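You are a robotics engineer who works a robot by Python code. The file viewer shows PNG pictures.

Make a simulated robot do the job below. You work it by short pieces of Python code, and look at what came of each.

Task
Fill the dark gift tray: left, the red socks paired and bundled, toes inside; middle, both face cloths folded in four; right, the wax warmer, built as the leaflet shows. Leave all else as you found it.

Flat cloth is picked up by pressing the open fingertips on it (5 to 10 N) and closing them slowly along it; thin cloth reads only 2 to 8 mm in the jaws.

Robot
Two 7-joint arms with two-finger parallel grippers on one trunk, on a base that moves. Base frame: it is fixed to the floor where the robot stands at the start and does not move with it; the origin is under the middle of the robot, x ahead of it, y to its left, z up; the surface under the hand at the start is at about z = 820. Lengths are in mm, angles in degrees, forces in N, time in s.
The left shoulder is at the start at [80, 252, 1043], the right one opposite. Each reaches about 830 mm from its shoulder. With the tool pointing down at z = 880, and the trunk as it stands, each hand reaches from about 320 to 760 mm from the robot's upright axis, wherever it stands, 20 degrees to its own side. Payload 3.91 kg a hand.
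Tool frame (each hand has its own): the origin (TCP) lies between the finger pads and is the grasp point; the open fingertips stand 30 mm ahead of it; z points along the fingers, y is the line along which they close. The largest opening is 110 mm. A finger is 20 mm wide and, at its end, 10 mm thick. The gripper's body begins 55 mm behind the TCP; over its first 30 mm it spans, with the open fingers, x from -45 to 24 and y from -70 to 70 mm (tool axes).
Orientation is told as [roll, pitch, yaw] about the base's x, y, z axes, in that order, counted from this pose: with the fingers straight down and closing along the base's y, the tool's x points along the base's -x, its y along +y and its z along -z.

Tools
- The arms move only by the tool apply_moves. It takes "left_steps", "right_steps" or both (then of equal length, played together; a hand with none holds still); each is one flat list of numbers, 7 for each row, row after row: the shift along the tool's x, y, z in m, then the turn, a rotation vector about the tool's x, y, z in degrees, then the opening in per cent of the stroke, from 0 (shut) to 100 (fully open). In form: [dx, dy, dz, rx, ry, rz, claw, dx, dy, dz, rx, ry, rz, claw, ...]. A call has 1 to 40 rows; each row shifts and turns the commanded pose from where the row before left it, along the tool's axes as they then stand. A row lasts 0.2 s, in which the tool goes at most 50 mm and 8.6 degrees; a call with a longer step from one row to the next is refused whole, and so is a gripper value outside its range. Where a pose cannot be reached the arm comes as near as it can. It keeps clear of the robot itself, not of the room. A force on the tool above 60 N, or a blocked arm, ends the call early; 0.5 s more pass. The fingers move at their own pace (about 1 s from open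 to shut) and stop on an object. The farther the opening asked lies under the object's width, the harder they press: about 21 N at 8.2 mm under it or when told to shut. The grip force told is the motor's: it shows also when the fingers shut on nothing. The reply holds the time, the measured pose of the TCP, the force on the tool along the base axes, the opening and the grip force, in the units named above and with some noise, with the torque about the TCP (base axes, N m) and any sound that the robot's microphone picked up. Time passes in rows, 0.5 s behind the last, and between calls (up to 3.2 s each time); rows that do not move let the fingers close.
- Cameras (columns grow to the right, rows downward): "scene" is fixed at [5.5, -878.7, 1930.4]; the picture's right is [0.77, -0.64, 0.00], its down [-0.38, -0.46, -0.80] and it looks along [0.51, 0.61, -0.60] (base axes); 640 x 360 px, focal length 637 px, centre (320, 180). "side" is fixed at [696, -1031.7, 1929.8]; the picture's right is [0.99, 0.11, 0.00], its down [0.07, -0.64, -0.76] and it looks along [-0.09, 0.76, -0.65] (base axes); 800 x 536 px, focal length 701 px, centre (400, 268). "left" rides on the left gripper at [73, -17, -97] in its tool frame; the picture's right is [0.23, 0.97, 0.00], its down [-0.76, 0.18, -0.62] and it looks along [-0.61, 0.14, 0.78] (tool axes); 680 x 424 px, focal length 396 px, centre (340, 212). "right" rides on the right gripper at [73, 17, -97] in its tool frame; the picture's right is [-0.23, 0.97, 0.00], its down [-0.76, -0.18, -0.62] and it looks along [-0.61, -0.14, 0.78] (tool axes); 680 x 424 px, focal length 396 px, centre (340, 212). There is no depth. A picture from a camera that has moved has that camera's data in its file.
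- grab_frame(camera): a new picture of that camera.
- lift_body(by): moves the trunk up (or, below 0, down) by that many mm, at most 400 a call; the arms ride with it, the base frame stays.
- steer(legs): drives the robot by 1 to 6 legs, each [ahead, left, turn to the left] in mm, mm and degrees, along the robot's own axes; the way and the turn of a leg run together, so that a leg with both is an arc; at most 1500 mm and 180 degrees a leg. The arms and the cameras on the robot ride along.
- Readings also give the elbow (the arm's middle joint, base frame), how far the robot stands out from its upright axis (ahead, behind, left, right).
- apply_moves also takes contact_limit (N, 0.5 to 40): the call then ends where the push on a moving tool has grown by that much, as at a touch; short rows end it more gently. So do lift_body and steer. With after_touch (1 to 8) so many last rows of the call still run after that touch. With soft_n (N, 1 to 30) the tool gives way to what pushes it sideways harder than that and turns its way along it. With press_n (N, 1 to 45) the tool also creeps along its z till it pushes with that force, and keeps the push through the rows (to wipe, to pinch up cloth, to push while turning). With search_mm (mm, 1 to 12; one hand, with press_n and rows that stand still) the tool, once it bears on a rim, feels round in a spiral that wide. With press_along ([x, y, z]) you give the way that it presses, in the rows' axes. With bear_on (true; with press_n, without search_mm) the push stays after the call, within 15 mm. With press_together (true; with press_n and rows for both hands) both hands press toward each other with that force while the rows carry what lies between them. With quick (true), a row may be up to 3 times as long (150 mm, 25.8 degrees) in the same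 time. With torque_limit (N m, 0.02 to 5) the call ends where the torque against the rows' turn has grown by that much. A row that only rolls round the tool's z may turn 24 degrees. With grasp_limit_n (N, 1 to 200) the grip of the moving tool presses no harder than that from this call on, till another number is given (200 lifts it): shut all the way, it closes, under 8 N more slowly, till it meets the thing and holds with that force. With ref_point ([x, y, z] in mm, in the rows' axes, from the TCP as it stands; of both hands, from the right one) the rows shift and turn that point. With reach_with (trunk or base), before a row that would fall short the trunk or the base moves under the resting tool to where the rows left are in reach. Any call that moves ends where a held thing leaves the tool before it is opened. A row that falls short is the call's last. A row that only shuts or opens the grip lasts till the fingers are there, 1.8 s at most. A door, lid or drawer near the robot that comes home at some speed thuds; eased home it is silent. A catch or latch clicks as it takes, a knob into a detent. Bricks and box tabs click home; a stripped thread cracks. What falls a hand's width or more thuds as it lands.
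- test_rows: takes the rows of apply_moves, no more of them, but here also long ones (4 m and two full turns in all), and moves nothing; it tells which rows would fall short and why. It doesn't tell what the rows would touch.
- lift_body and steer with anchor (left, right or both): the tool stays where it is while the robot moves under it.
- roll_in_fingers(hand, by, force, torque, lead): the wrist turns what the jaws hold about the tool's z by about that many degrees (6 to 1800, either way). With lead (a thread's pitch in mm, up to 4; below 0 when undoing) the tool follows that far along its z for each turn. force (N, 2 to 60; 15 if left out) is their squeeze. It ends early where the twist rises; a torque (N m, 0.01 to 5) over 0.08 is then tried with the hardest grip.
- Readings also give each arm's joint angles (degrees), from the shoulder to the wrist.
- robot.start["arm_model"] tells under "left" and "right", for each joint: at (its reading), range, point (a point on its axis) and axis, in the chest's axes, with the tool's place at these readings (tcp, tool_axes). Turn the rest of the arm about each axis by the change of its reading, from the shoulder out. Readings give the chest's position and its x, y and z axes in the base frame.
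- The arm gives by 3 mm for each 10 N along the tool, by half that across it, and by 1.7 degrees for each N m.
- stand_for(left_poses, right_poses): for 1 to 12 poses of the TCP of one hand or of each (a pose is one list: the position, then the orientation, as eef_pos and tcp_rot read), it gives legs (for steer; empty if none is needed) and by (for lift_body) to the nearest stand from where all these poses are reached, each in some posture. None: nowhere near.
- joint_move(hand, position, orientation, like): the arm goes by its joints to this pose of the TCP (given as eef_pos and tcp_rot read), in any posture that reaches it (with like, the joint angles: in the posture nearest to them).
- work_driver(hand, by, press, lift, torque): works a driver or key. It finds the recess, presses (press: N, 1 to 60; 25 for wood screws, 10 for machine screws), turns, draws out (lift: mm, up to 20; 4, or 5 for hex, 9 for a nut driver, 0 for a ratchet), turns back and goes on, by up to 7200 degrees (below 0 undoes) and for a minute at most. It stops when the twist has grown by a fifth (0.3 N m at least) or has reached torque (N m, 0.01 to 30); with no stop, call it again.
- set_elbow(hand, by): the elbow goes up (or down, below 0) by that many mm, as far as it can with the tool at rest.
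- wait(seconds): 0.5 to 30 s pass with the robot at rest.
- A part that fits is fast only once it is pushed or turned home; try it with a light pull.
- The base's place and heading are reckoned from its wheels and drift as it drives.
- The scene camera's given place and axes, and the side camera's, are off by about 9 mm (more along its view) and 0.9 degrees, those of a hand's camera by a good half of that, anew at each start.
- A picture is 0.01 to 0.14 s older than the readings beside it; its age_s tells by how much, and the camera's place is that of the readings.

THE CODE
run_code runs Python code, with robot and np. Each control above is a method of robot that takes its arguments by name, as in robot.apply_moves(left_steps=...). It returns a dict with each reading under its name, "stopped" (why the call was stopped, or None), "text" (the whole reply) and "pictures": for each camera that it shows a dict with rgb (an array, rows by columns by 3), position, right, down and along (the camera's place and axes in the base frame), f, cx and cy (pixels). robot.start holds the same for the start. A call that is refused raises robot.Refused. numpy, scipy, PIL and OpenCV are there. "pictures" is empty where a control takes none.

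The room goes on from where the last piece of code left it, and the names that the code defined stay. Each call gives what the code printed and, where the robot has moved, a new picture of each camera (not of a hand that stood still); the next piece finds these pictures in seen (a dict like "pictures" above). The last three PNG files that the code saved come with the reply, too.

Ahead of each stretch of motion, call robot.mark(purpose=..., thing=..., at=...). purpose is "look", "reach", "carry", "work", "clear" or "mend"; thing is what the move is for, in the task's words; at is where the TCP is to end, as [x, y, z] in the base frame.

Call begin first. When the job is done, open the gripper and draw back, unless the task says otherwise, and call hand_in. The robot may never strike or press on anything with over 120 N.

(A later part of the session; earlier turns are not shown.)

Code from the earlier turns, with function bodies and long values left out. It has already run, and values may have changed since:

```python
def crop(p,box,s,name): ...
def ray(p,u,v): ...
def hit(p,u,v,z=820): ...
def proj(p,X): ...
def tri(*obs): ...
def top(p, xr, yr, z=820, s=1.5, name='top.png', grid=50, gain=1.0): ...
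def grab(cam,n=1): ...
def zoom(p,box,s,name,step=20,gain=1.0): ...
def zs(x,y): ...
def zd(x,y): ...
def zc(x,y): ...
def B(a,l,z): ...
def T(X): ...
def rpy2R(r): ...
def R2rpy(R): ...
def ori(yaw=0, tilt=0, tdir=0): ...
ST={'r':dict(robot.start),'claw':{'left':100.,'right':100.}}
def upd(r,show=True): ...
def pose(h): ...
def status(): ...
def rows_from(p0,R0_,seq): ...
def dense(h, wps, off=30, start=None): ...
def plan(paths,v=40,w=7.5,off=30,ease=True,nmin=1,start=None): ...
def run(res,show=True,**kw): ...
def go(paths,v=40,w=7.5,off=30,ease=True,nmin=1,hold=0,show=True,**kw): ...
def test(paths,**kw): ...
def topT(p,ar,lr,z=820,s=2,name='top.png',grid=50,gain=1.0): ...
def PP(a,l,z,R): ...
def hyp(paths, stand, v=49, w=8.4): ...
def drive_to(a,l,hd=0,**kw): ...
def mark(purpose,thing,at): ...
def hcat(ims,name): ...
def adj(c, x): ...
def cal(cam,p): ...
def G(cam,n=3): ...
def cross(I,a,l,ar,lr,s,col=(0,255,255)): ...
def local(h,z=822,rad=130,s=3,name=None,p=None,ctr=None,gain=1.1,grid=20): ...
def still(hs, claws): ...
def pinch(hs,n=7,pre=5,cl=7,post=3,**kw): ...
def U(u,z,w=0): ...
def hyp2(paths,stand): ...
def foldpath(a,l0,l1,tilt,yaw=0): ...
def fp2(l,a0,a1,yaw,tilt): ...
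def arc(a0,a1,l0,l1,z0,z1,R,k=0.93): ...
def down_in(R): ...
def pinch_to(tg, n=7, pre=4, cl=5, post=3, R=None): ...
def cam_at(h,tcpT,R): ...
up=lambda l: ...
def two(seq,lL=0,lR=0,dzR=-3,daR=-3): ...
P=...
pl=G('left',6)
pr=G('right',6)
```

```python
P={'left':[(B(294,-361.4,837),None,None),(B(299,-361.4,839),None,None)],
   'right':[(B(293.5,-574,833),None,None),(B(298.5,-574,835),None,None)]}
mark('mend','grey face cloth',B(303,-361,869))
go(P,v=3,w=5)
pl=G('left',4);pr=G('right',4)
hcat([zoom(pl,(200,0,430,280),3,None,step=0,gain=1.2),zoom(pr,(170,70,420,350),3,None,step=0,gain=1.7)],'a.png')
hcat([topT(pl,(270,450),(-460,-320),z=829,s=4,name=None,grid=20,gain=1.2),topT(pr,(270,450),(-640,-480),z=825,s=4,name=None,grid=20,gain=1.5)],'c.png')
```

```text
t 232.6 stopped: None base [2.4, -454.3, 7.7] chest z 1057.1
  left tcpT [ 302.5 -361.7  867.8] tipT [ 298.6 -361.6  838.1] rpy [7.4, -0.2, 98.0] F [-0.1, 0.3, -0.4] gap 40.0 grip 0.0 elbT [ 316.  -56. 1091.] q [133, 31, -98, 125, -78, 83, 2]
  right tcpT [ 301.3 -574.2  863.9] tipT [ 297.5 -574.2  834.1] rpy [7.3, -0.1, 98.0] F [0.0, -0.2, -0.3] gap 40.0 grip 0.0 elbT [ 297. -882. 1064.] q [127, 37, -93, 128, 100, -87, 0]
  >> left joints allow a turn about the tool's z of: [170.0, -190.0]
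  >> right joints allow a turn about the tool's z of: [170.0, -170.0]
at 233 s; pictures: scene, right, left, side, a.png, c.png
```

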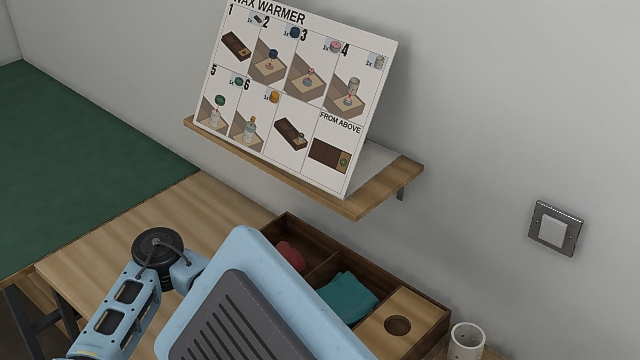

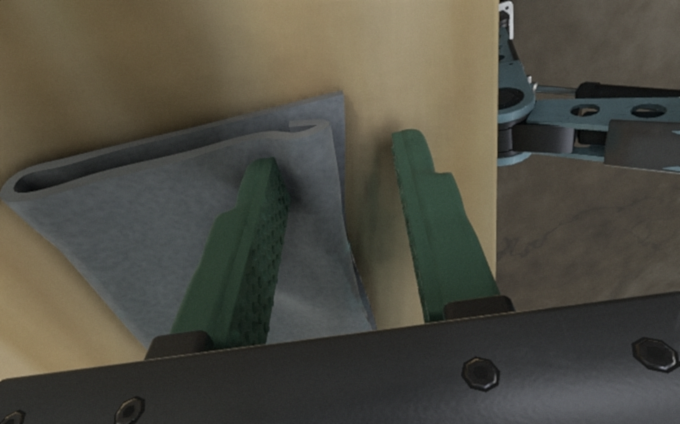

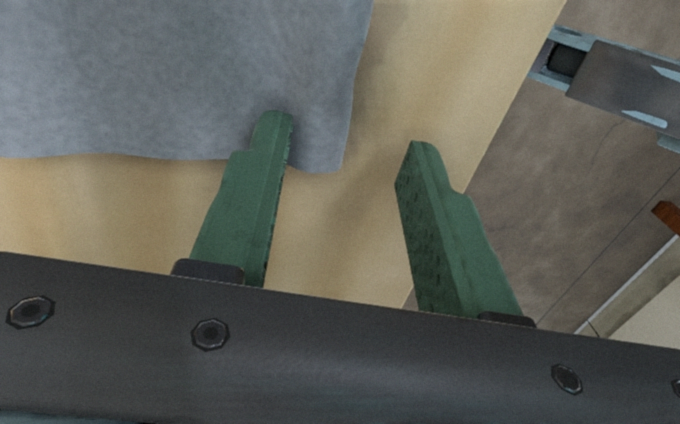

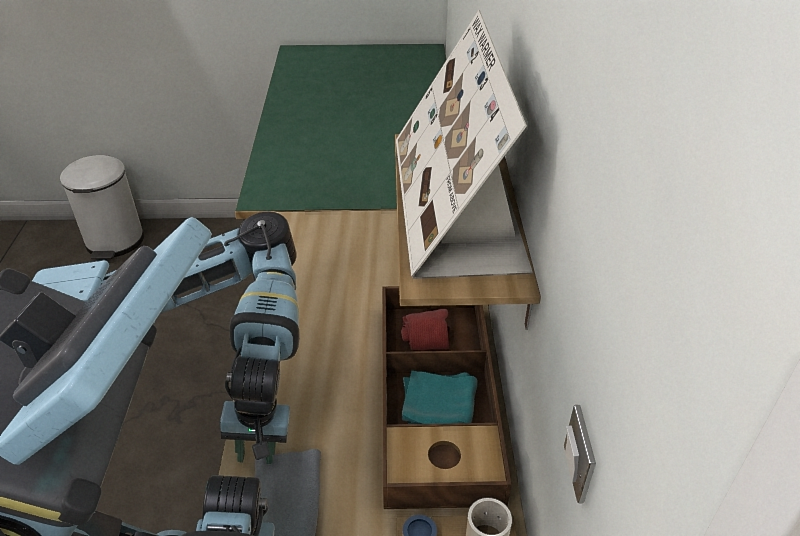

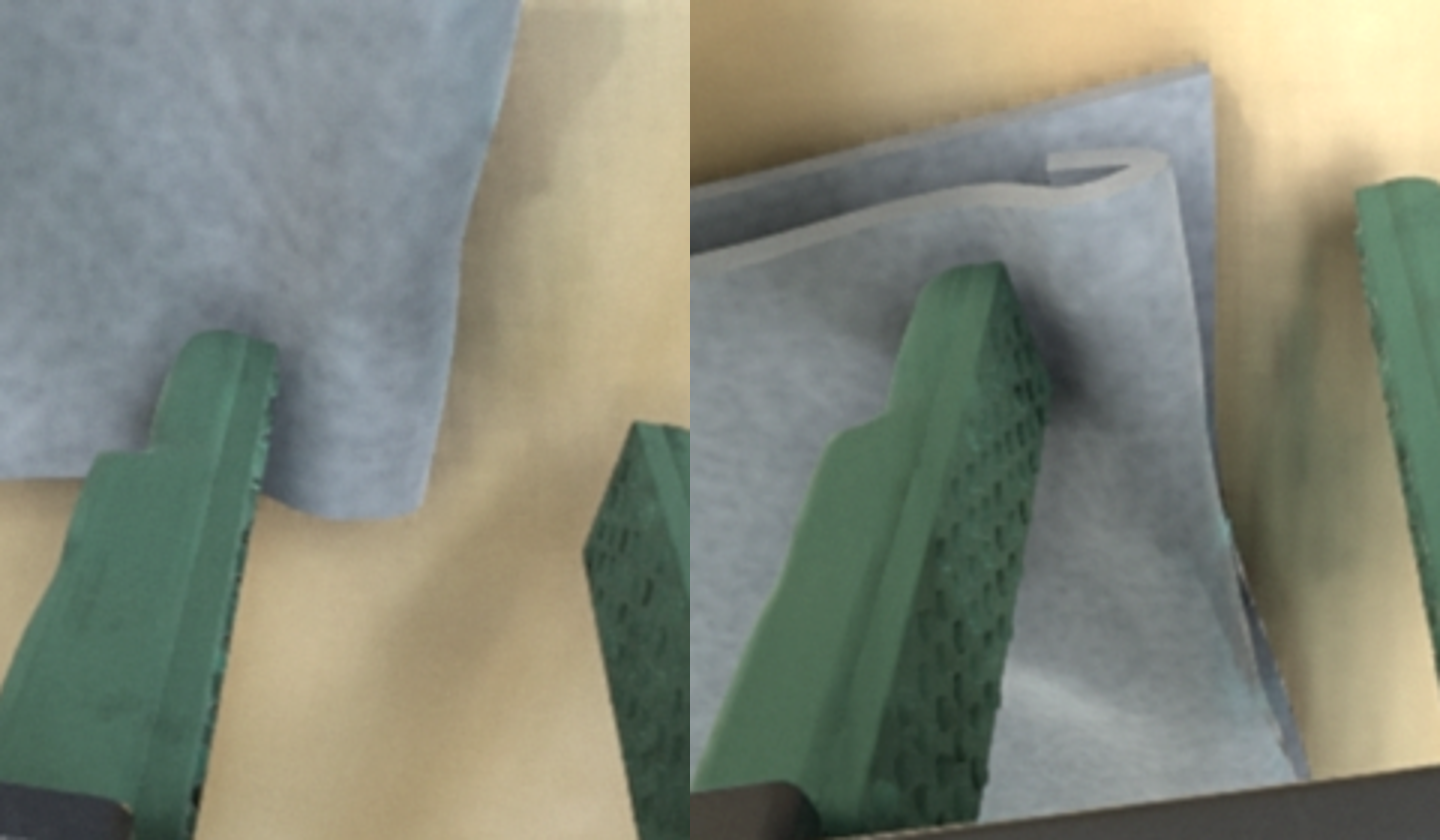

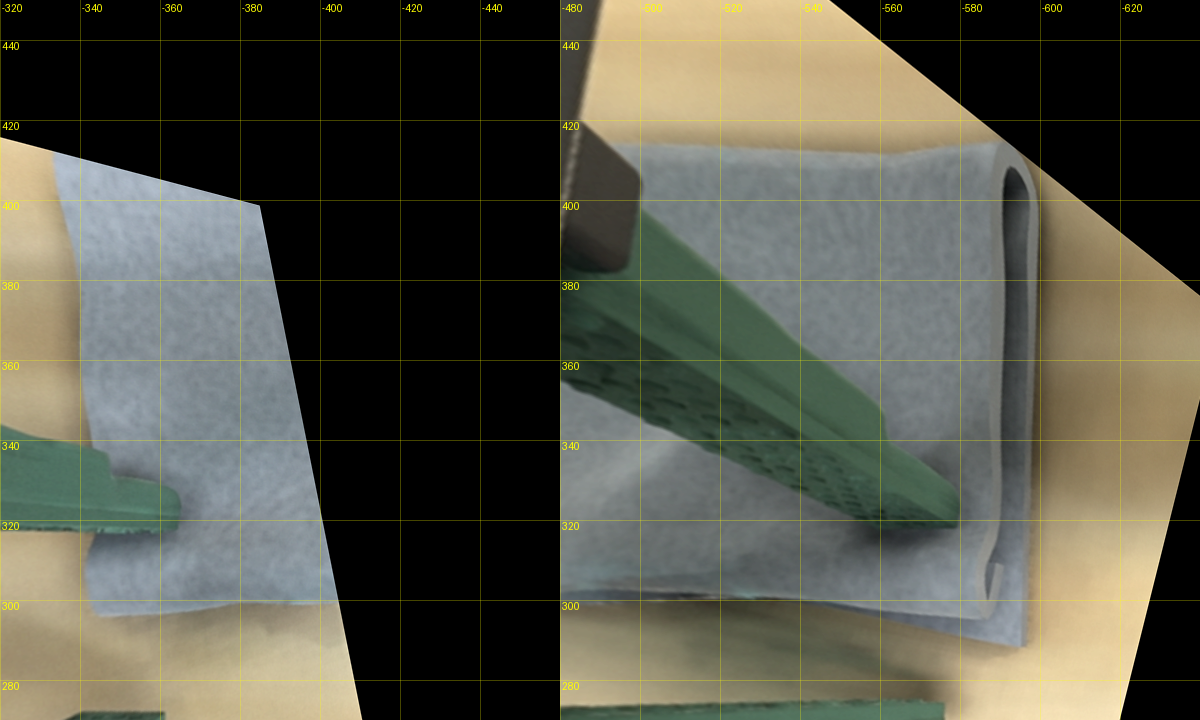

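```python
P={'left':[(B(305,-361.6,839.5),None,None),(B(318,-361.6,840),None,None)],
   'right':[(B(304,-574,835.5),None,None),(B(317,-574,836),None,None)]}
mark('mend','grey face cloth',B(322,-361,870))
go(P,v=5,w=5)
pl=G('left',4);pr=G('right',4)
hcat([zoom(pl,(200,0,430,280),3,None,step=0,gain=1.2),zoom(pr,(170,40,420,320),3,None,step=0,gain=1.7)],'a.png')
hcat([topT(pl,(270,450),(-460,-320),z=829,s=4,name=None,grid=20,gain=1.2),topT(pr,(270,450),(-640,-480),z=825,s=4,name=None,grid=20,gain=1.5)],'c.png')
```

```text
t 234.2 stopped: None base [2.4, -454.3, 7.7] chest z 1057.1
  left tcpT [ 322.1 -361.5  870.1] tipT [ 318.4 -361.7  840.3] rpy [7.1, 0.2, 98.0] F [-0.3, 0.6, -0.3] gap 40.0 grip 0.0 elbT [ 316.  -56. 1090.] q [132, 31, -98, 122, -78, 84, -1]
  right tcpT [ 321.1 -574.   865.7] tipT [ 317.3 -573.9  835.9] rpy [7.3, -0.1, 98.1] F [-0.1, -0.4, -0.1] gap 40.0 grip 0.1 elbT [ 299. -879. 1063.] q [127, 37, -93, 124, 100, -88, -3]
  >> left joints allow a turn about the tool's z of: [170.0, -190.0]
  >> right joints allow a turn about the tool's z of: [180.0, -170.0]
at 234 s; pictures: scene, right, left, side, a.png, c.png
```

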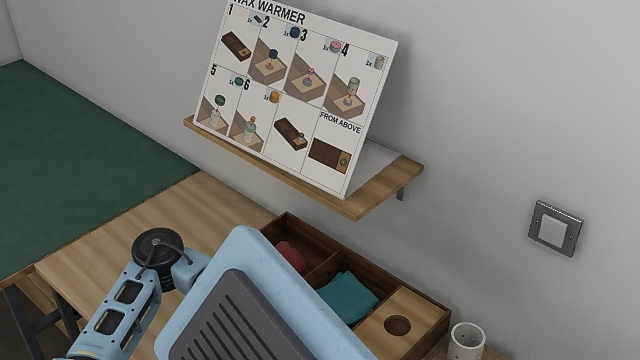

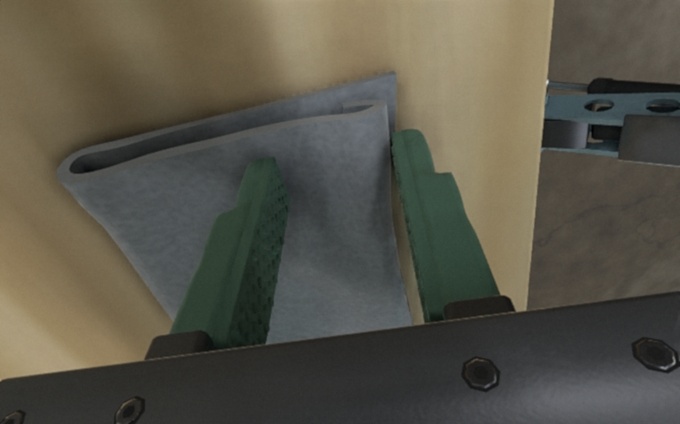

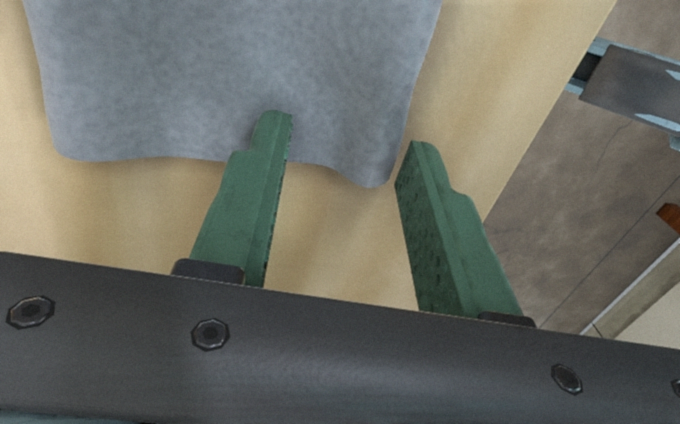

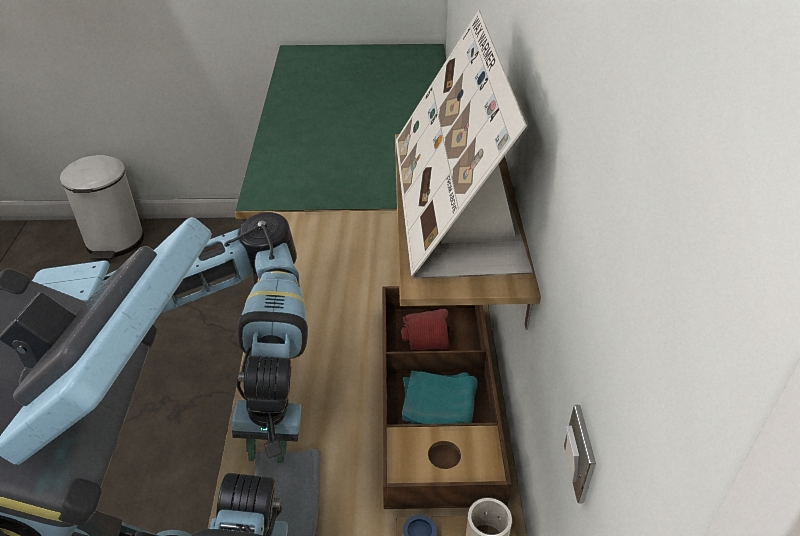

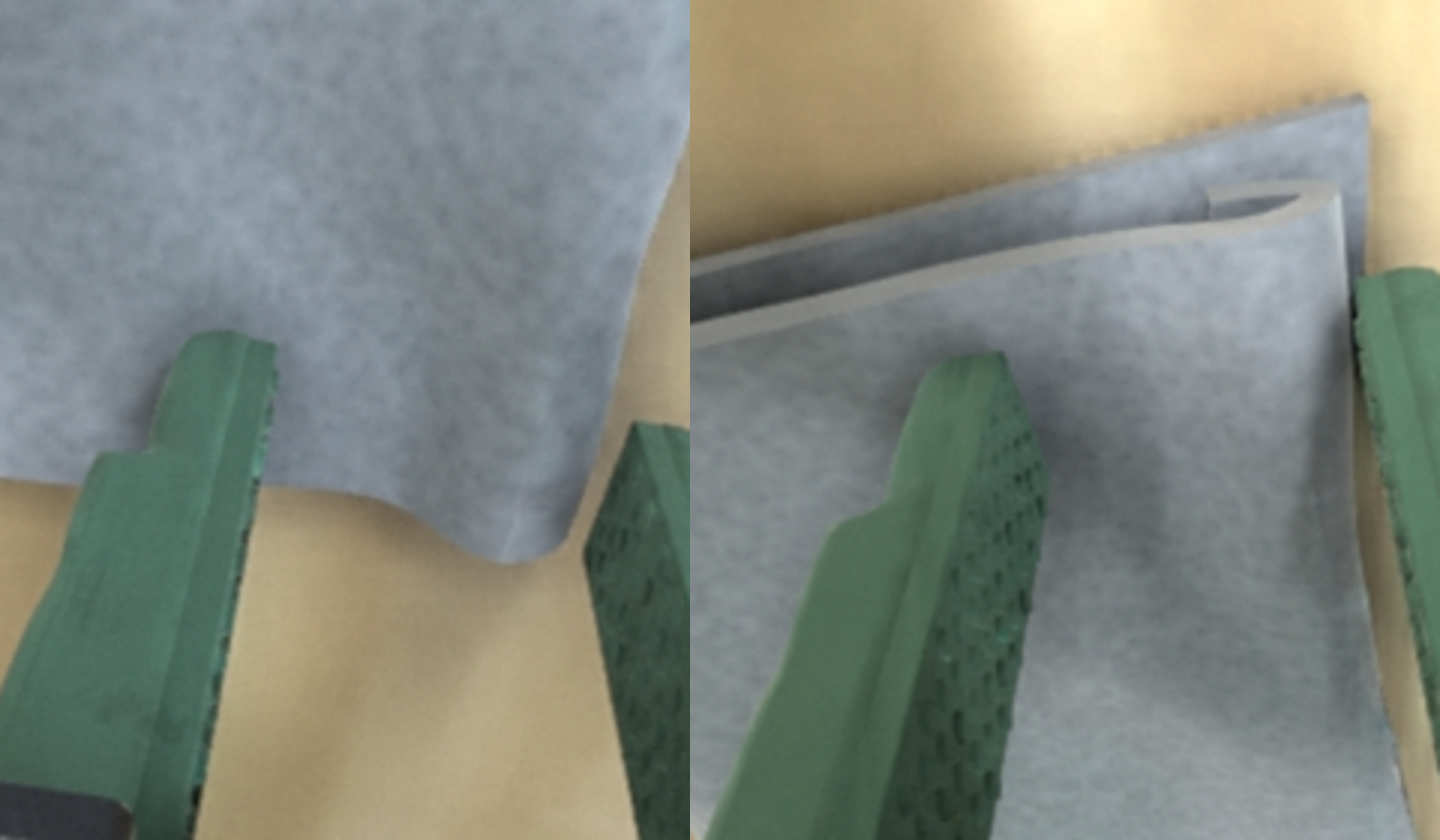

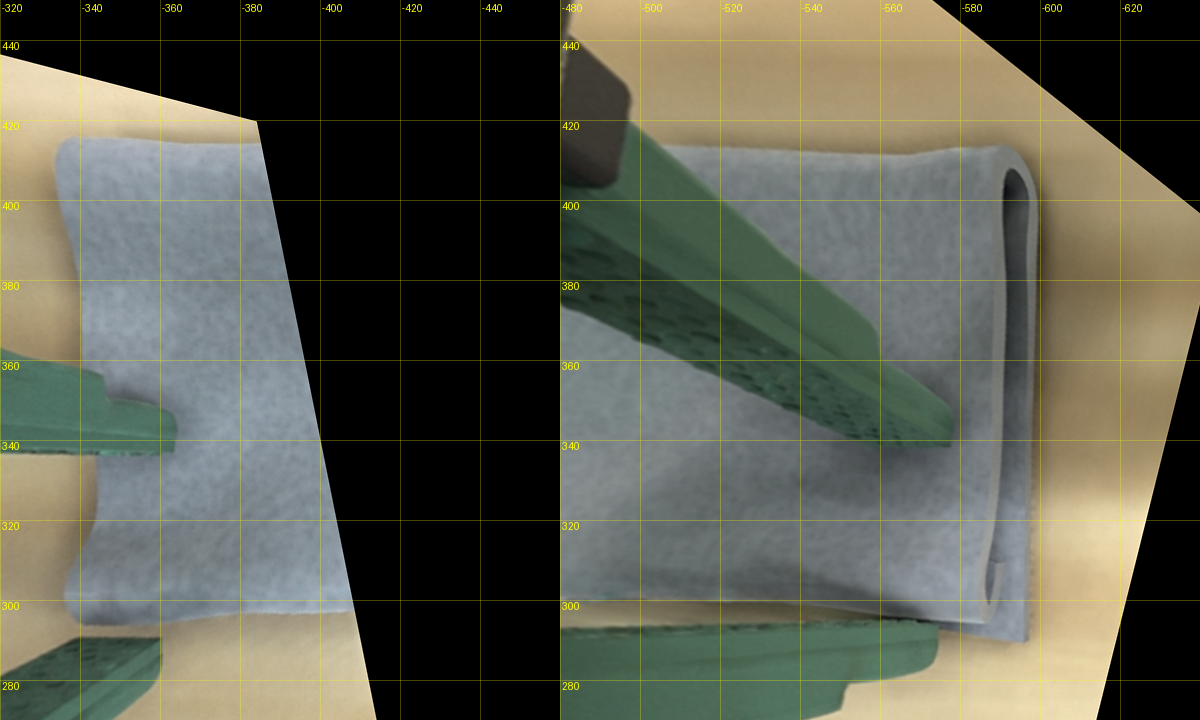

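```python
C60=60/110*100
P={'left':[(B(315,-366,840),ori(90,4,0),C60),(B(316,-368,833.5),ori(90,10,0),C60),(B(327,-368,833.5),None,None),(B(335,-368,838),None,None)],
   'right':[(B(315,-572,837),ori(90,4,0),C60),(B(317,-571,831),ori(90,10,0),C60),(B(328,-571,831),None,None),(B(336,-571,835.5),None,None)]}
mark('mend','grey face cloth',B(330,-368,868))
go(P,v=5,w=5)
pl=G('left',4);pr=G('right',4)
hcat([zoom(pl,(260,0,490,280),3,None,step=0,gain=1.2),zoom(pr,(250,40,500,320),3,None,step=0,gain=1.7)],'a.png')
hcat([topT(pl,(270,450),(-460,-320),z=829,s=4,name=None,grid=20,gain=1.2),topT(pr,(270,450),(-640,-480),z=825,s=4,name=None,grid=20,gain=1.5)],'c.png')
```

```text
t 236.6 stopped: None base [2.4, -454.3, 7.7] chest z 1059.0
  left tcpT [ 329.6 -367.5  867.3] tipT [ 334.7 -367.5  837.7] rpy [-9.8, -0.1, 98.1] F [-0.4, -0.1, -0.7] gap 61.1 grip 0.0 elbT [ 317.  -64. 1105.] q [135, 29, -100, 130, -95, 82, 11]
  right tcpT [ 331.2 -571.4  865.4] tipT [ 336.4 -571.3  835.9] rpy [-10.0, 0.0, 98.1] F [0.0, -0.3, 0.0] gap 60.8 grip 0.1 elbT [ 298. -879. 1078.] q [130, 37, -96, 133, 83, -86, 6]
  >> left joints allow a turn about the tool's z of: [180.0, -160.0]
  >> right joints allow a turn about the tool's z of: [170.0, -180.0]
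at 237 s; pictures: scene, right, left, side, a.png, c.png
```

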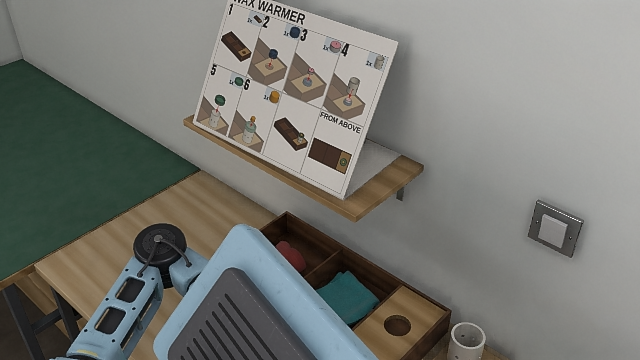

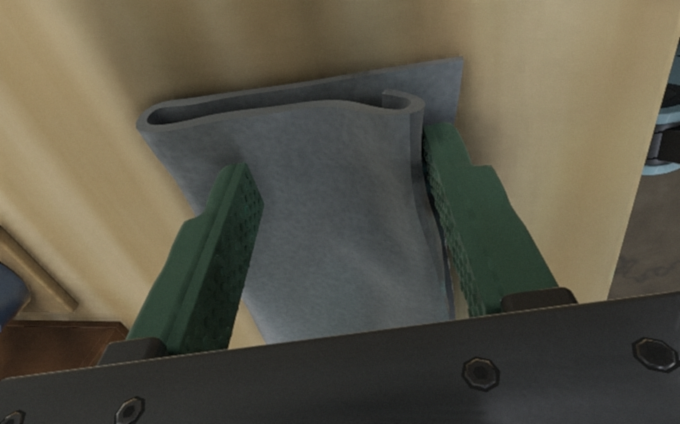

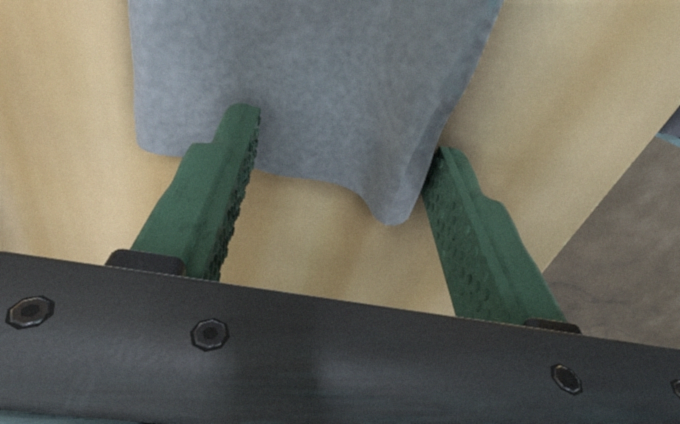

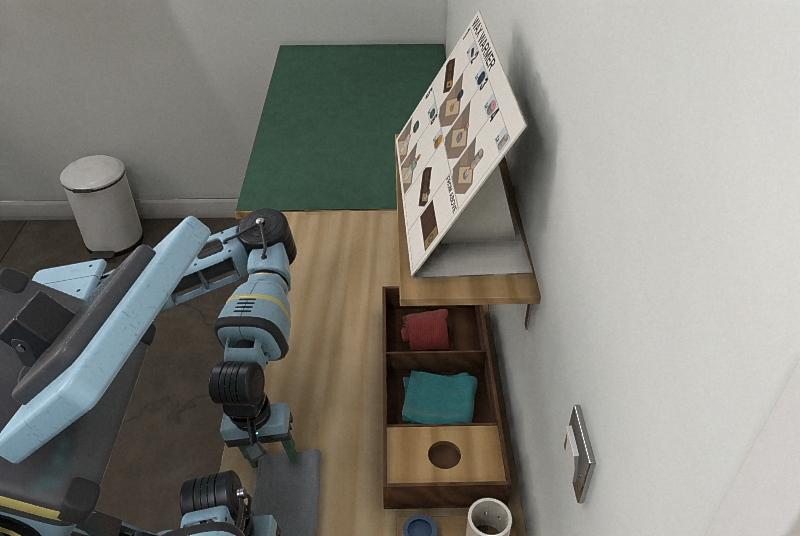

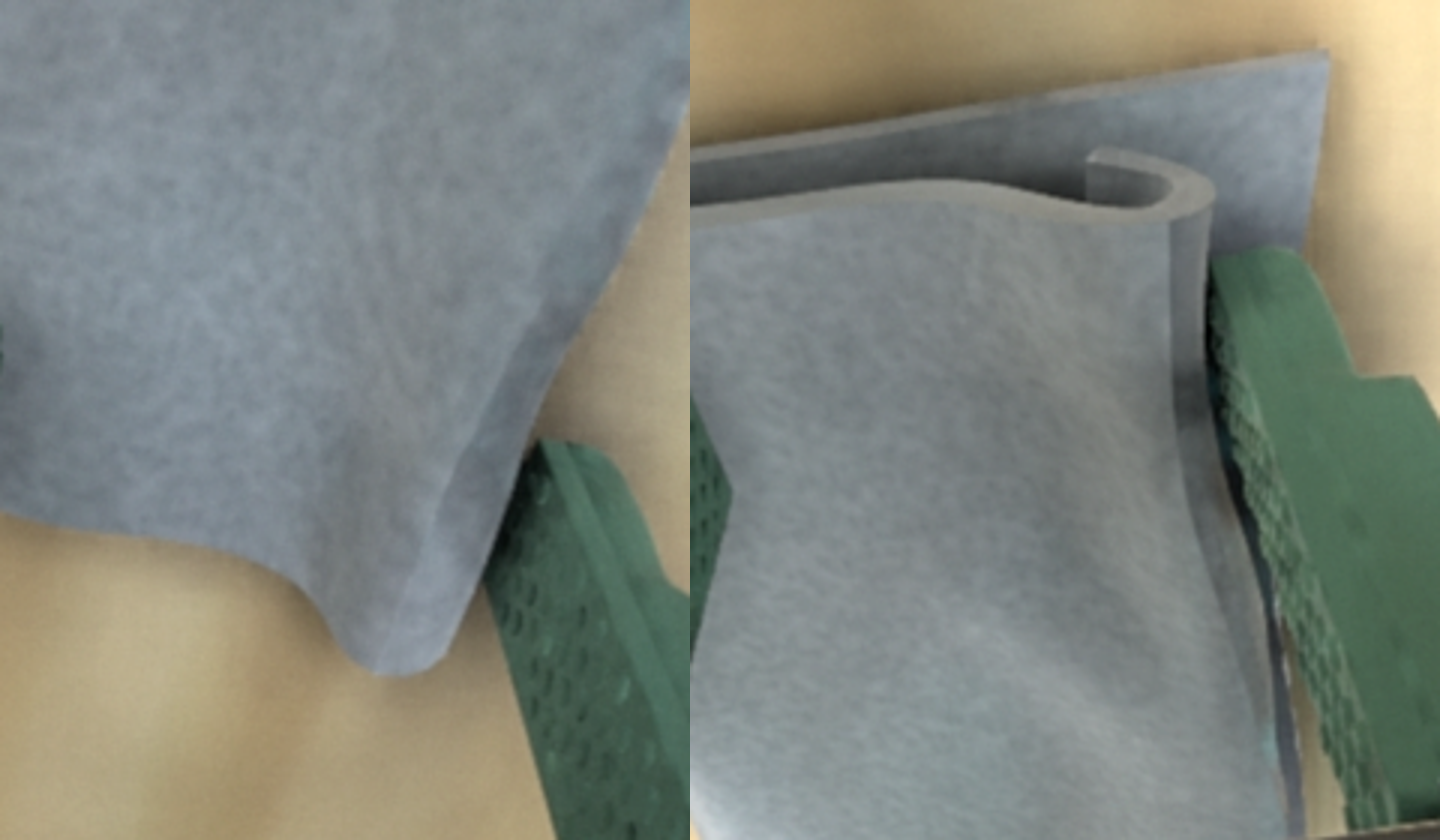

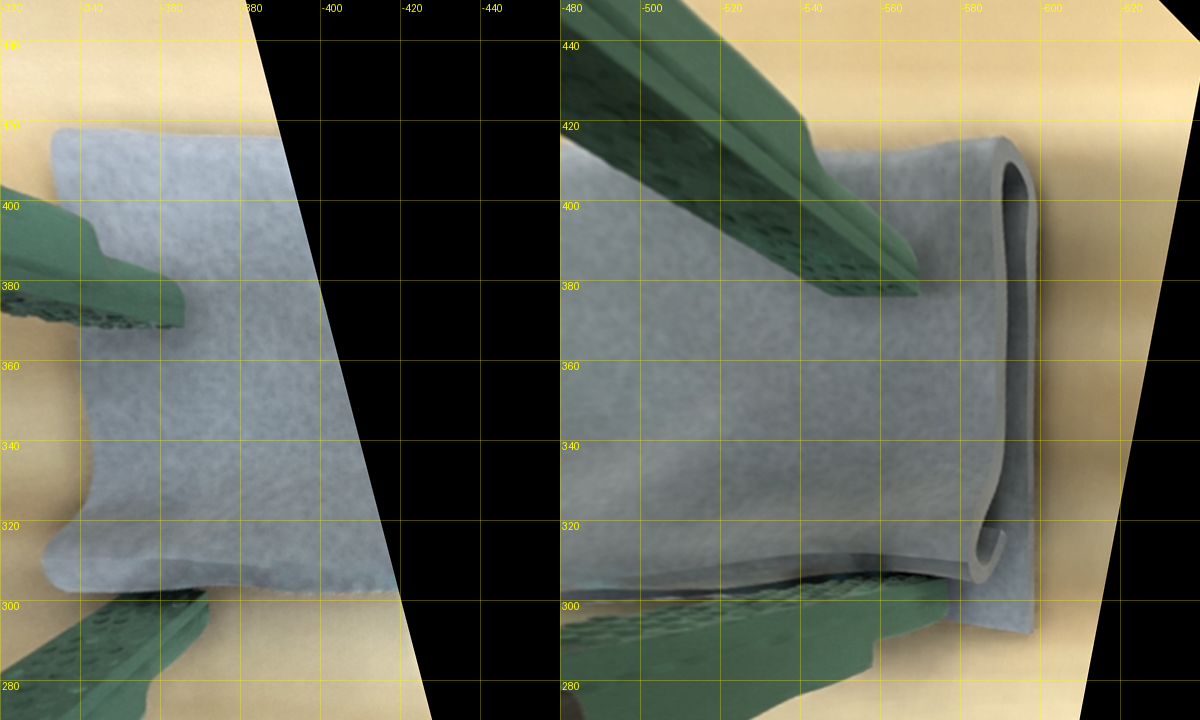

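```python
P={'left':[(B(340,-367.5,843),None,None),(B(346,-367.5,851),None,None)],
   'right':[(B(342,-571.3,841),None,None),(B(348,-571.3,849),None,None)]}
mark('mend','grey face cloth',B(341,-368,881))
go(P,v=5,w=5)
pl=G('left',4);pr=G('right',4)
hcat([zoom(pl,(260,0,490,280),3,None,step=0,gain=1.2),zoom(pr,(250,40,500,320),3,None,step=0,gain=1.7)],'a.png')
hcat([topT(pl,(270,450),(-460,-320),z=829,s=4,name=None,grid=20,gain=1.2),topT(pr,(270,450),(-640,-480),z=825,s=4,name=None,grid=20,gain=1.5)],'c.png')
```

```text
t 238.3 stopped: None base [2.4, -454.3, 7.7] chest z 1057.1
  left tcpT [ 340.3 -367.6  880.8] tipT [ 345.5 -367.6  851.2] rpy [-9.8, -0.1, 98.1] F [-0.3, -0.3, -0.5] gap 61.1 grip 0.1 elbT [ 315.  -63. 1114.] q [137, 29, -100, 128, -92, 82, 8]
  right tcpT [ 343.1 -571.   877.6] tipT [ 348.3 -571.   848.1] rpy [-10.0, 0.0, 98.1] F [0.1, -0.2, 0.0] gap 60.8 grip 0.0 elbT [ 298. -879. 1083.] q [131, 37, -94, 131, 85, -87, 4]
  >> left joints allow a turn about the tool's z of: [180.0, -160.0]
  >> right joints allow a turn about the tool's z of: [170.0, -170.0]
at 238 s; pictures: scene, right, left, side, a.png, c.png
```

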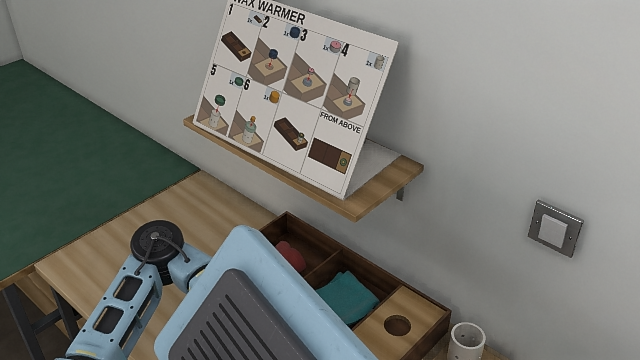

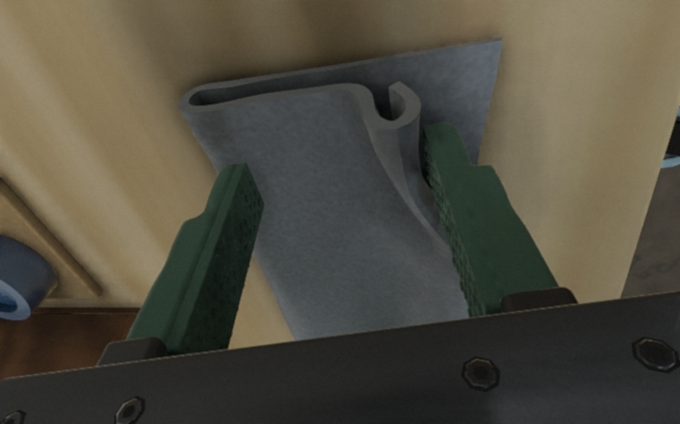

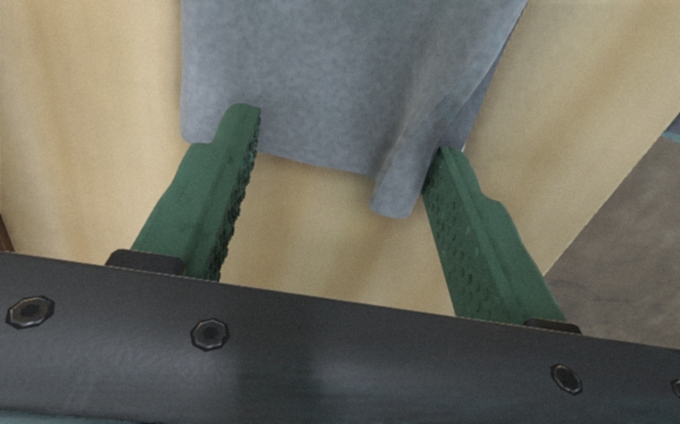

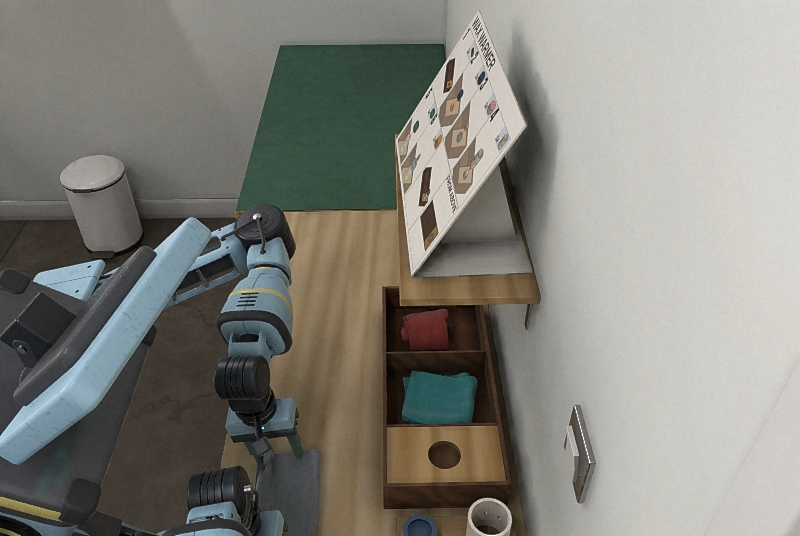

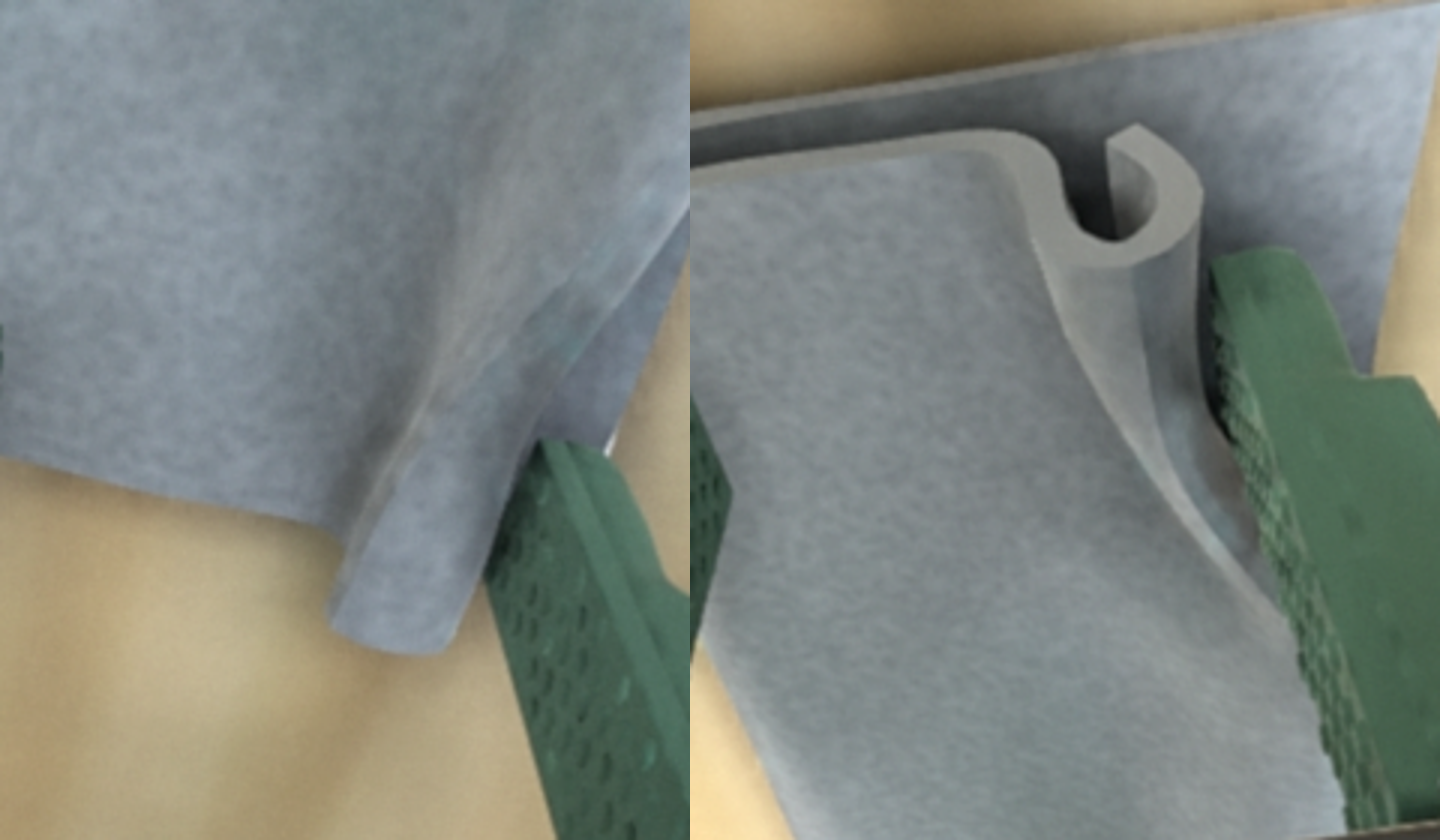

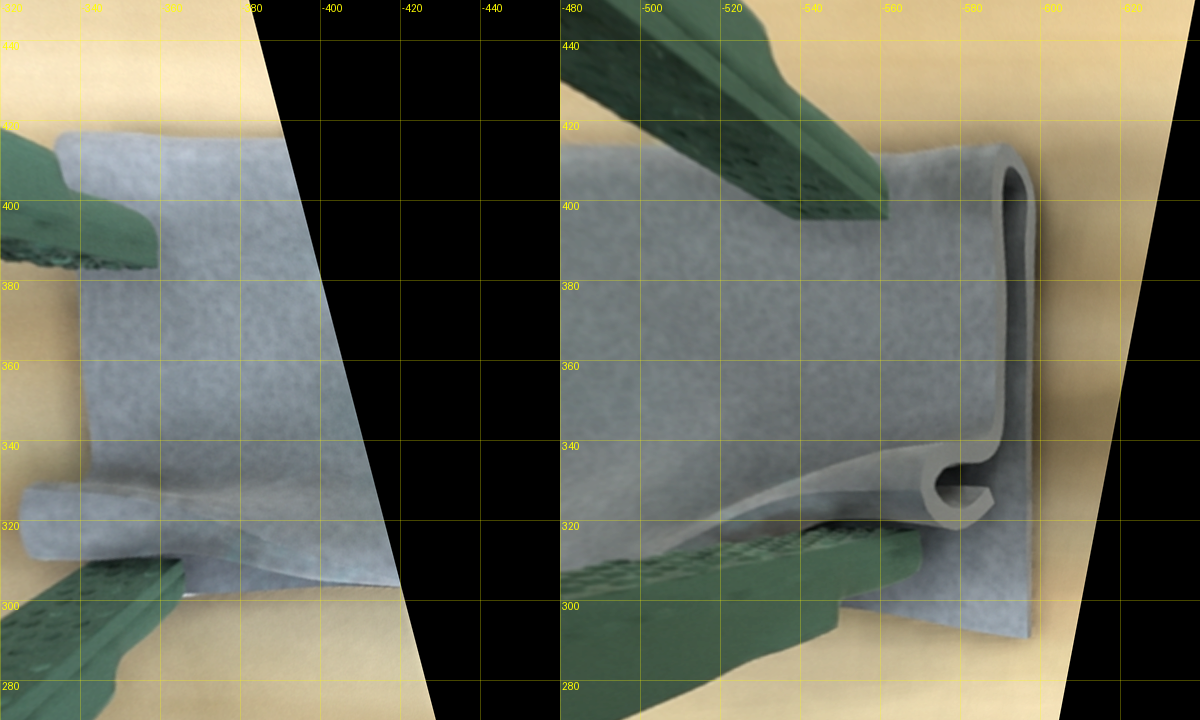

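```python
P={'left':[(B(334,-367.6,845.5),ori(90,4,0),30),(B(322,-367.6,842),ori(90,0,0),0)],
   'right':[(B(337,-571,842),ori(90,4,0),30),(B(325,-571,838.5),ori(90,0,0),0)]}
mark('mend','grey face cloth',B(322,-368,872))
go(P,v=5,w=5,hold=3)
pl=G('left',4);pr=G('right',4)
hcat([zoom(pl,(230,0,460,280),3,None,step=0,gain=1.2),zoom(pr,(200,40,450,320),3,None,step=0,gain=1.7)],'a.png')
```

```text
t 240.3 stopped: None base [2.4, -454.3, 7.7] chest z 1057.0
  left tcpT [ 322.3 -368.   872. ] tipT [ 322.5 -368.   842. ] rpy [-0.4, -0.1, 98.0] F [-0.1, 0.1, -0.1] gap 8.3 grip 5.6 elbT [ 317.  -63. 1101.] q [134, 30, -98, 125, -84, 82, 5]
  right tcpT [ 324.1 -570.6  868.8] tipT [ 324.3 -570.6  838.8] rpy [-0.3, 0.0, 97.8] F [0.0, -0.4, -0.2] gap 6.7 grip 3.3 elbT [ 300. -878. 1072.] q [129, 36, -93, 128, 93, -87, 1]
  >> left joints allow a turn about the tool's z of: [170.0, -180.0]
  >> right joints allow a turn about the tool's z of: [170.0, -170.0]
at 240 s; pictures: scene, right, left, side, a.png
```

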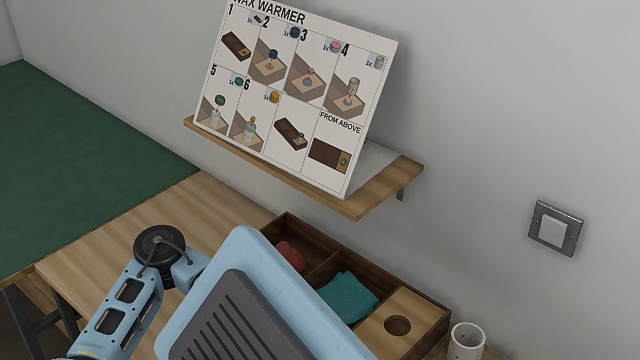

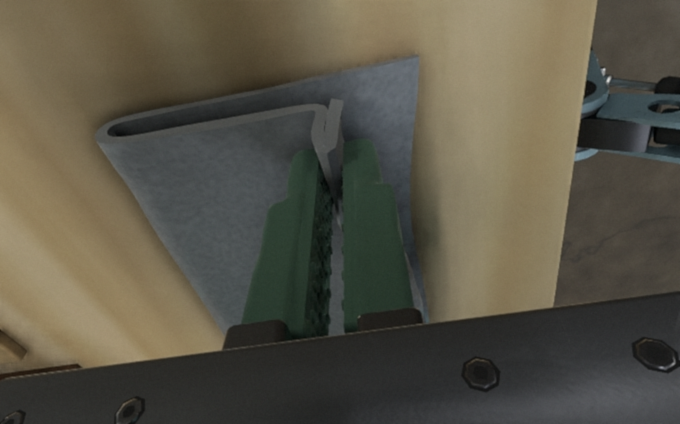

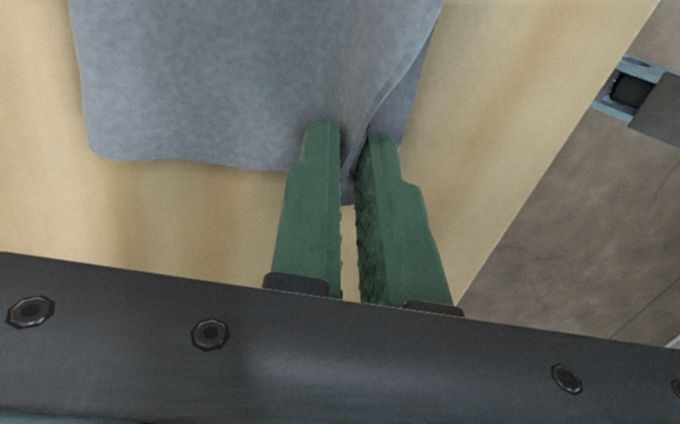

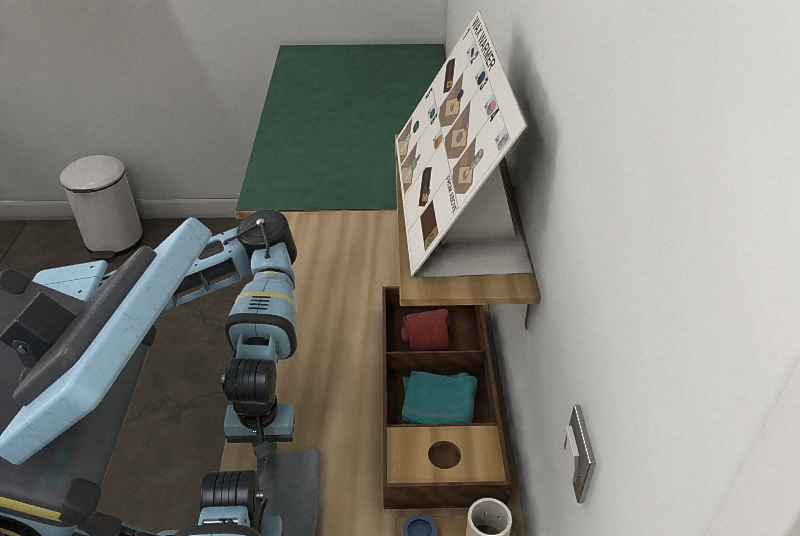

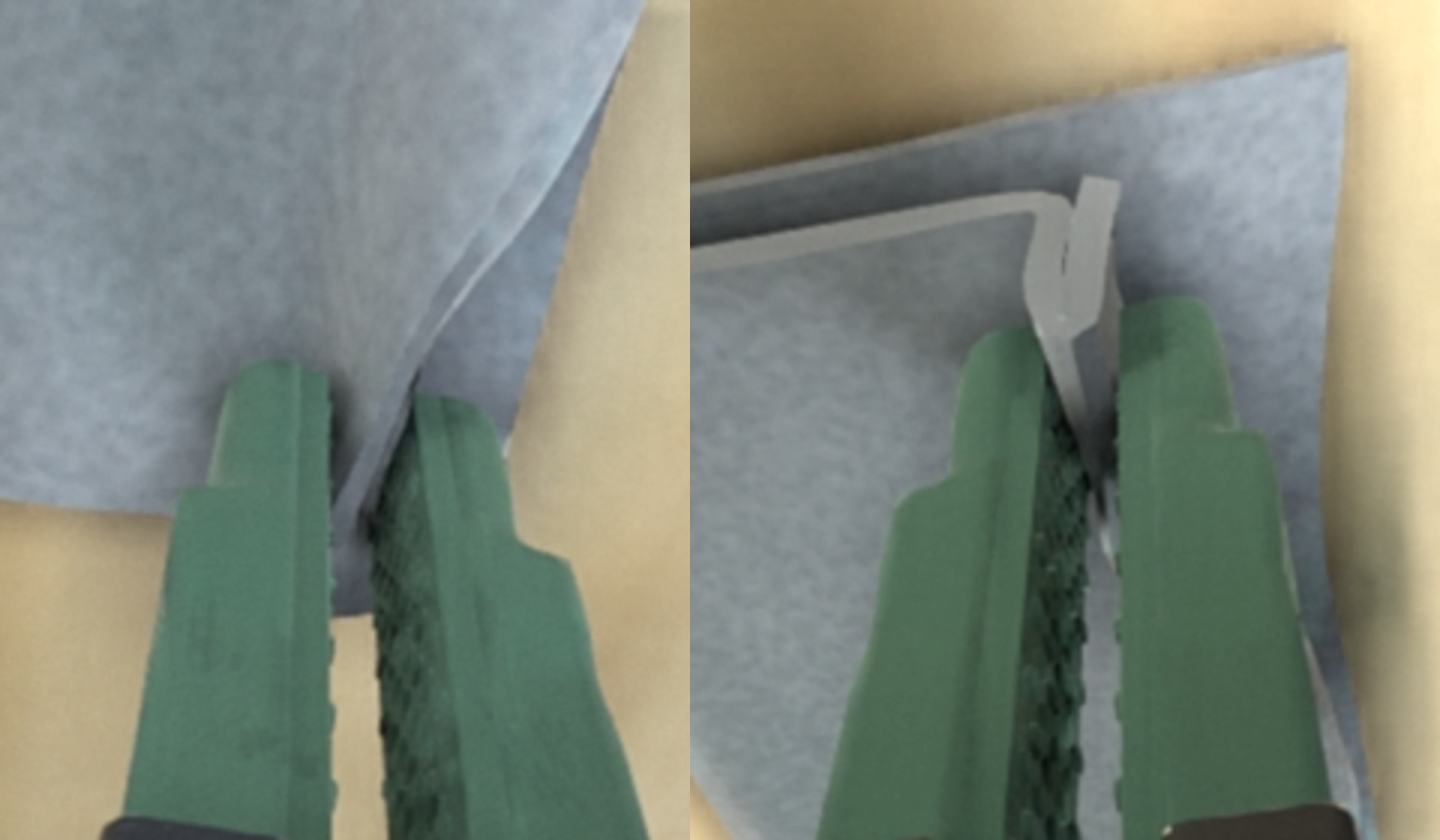

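```python
run(still(['left','right'],{'left':[0,0],'right':[0,0]}))
P={'left':[(B(335,-369,862),ori(90,0,0),0),(B(358,-369.5,882),ori(90,5,180),0),(B(380,-369.5,892),ori(90,10,180),0)],
   'right':[(B(337,-569.8,858.5),ori(90,0,0),0),(B(359,-569.3,878.5),ori(90,5,180),0),(B(380,-569.3,888.5),ori(90,10,180),0)]}
mark('mend','grey face cloth',B(385,-369,921))
go(P,v=16,w=5)
```

```text
t 240.8 stopped: None base [2.4, -454.3, 7.7] chest z 1057.0
  left tcpT [ 322.4 -368.1  872. ] tipT [ 322.6 -368.   842. ] rpy [-0.4, -0.1, 98.0] F [0.1, 0.0, -0.6] gap 8.3 grip 5.4 elbT [ 317.  -63. 1101.] q [134, 30, -98, 125, -84, 82, 5]
  right tcpT [ 324.1 -570.6  868.9] tipT [ 324.3 -570.6  838.9] rpy [-0.3, 0.0, 97.8] F [-0.1, -0.3, -0.2] gap 6.7 grip 3.8 elbT [ 300. -878. 1072.] q [129, 36, -93, 128, 93, -87, 1]
  >> left joints allow a turn about the tool's z of: [170.0, -180.0]
  >> right joints allow a turn about the tool's z of: [170.0, -170.0]
t 242.7 stopped: None base [2.3, -454.3, 7.7] chest z 1058.0
  left tcpT [ 385.1 -369.1  921.6] tipT [ 379.8 -368.9  892.1] rpy [10.1, -0.3, 98.0] F [-0.3, 0.1, -0.6] gap 8.3 grip 5.2 elbT [ 322.  -77. 1112.] q [136, 27, -94, 104, -69, 91, -13]
  right tcpT [ 384.9 -569.3  918. ] tipT [ 379.5 -569.3  888.5] rpy [10.3, -0.1, 98.3] F [-0.2, -0.3, -0.3] gap 6.7 grip 4.0 elbT [ 310. -858. 1088.] q [131, 32, -90, 107, 108, -95, -15]
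  >> left joints allow a turn about the tool's z of: [160.0, -210.0]
  >> right joints allow a turn about the tool's z of: [210.0, -160.0]
at 243 s; pictures: scene, right, left, side
```

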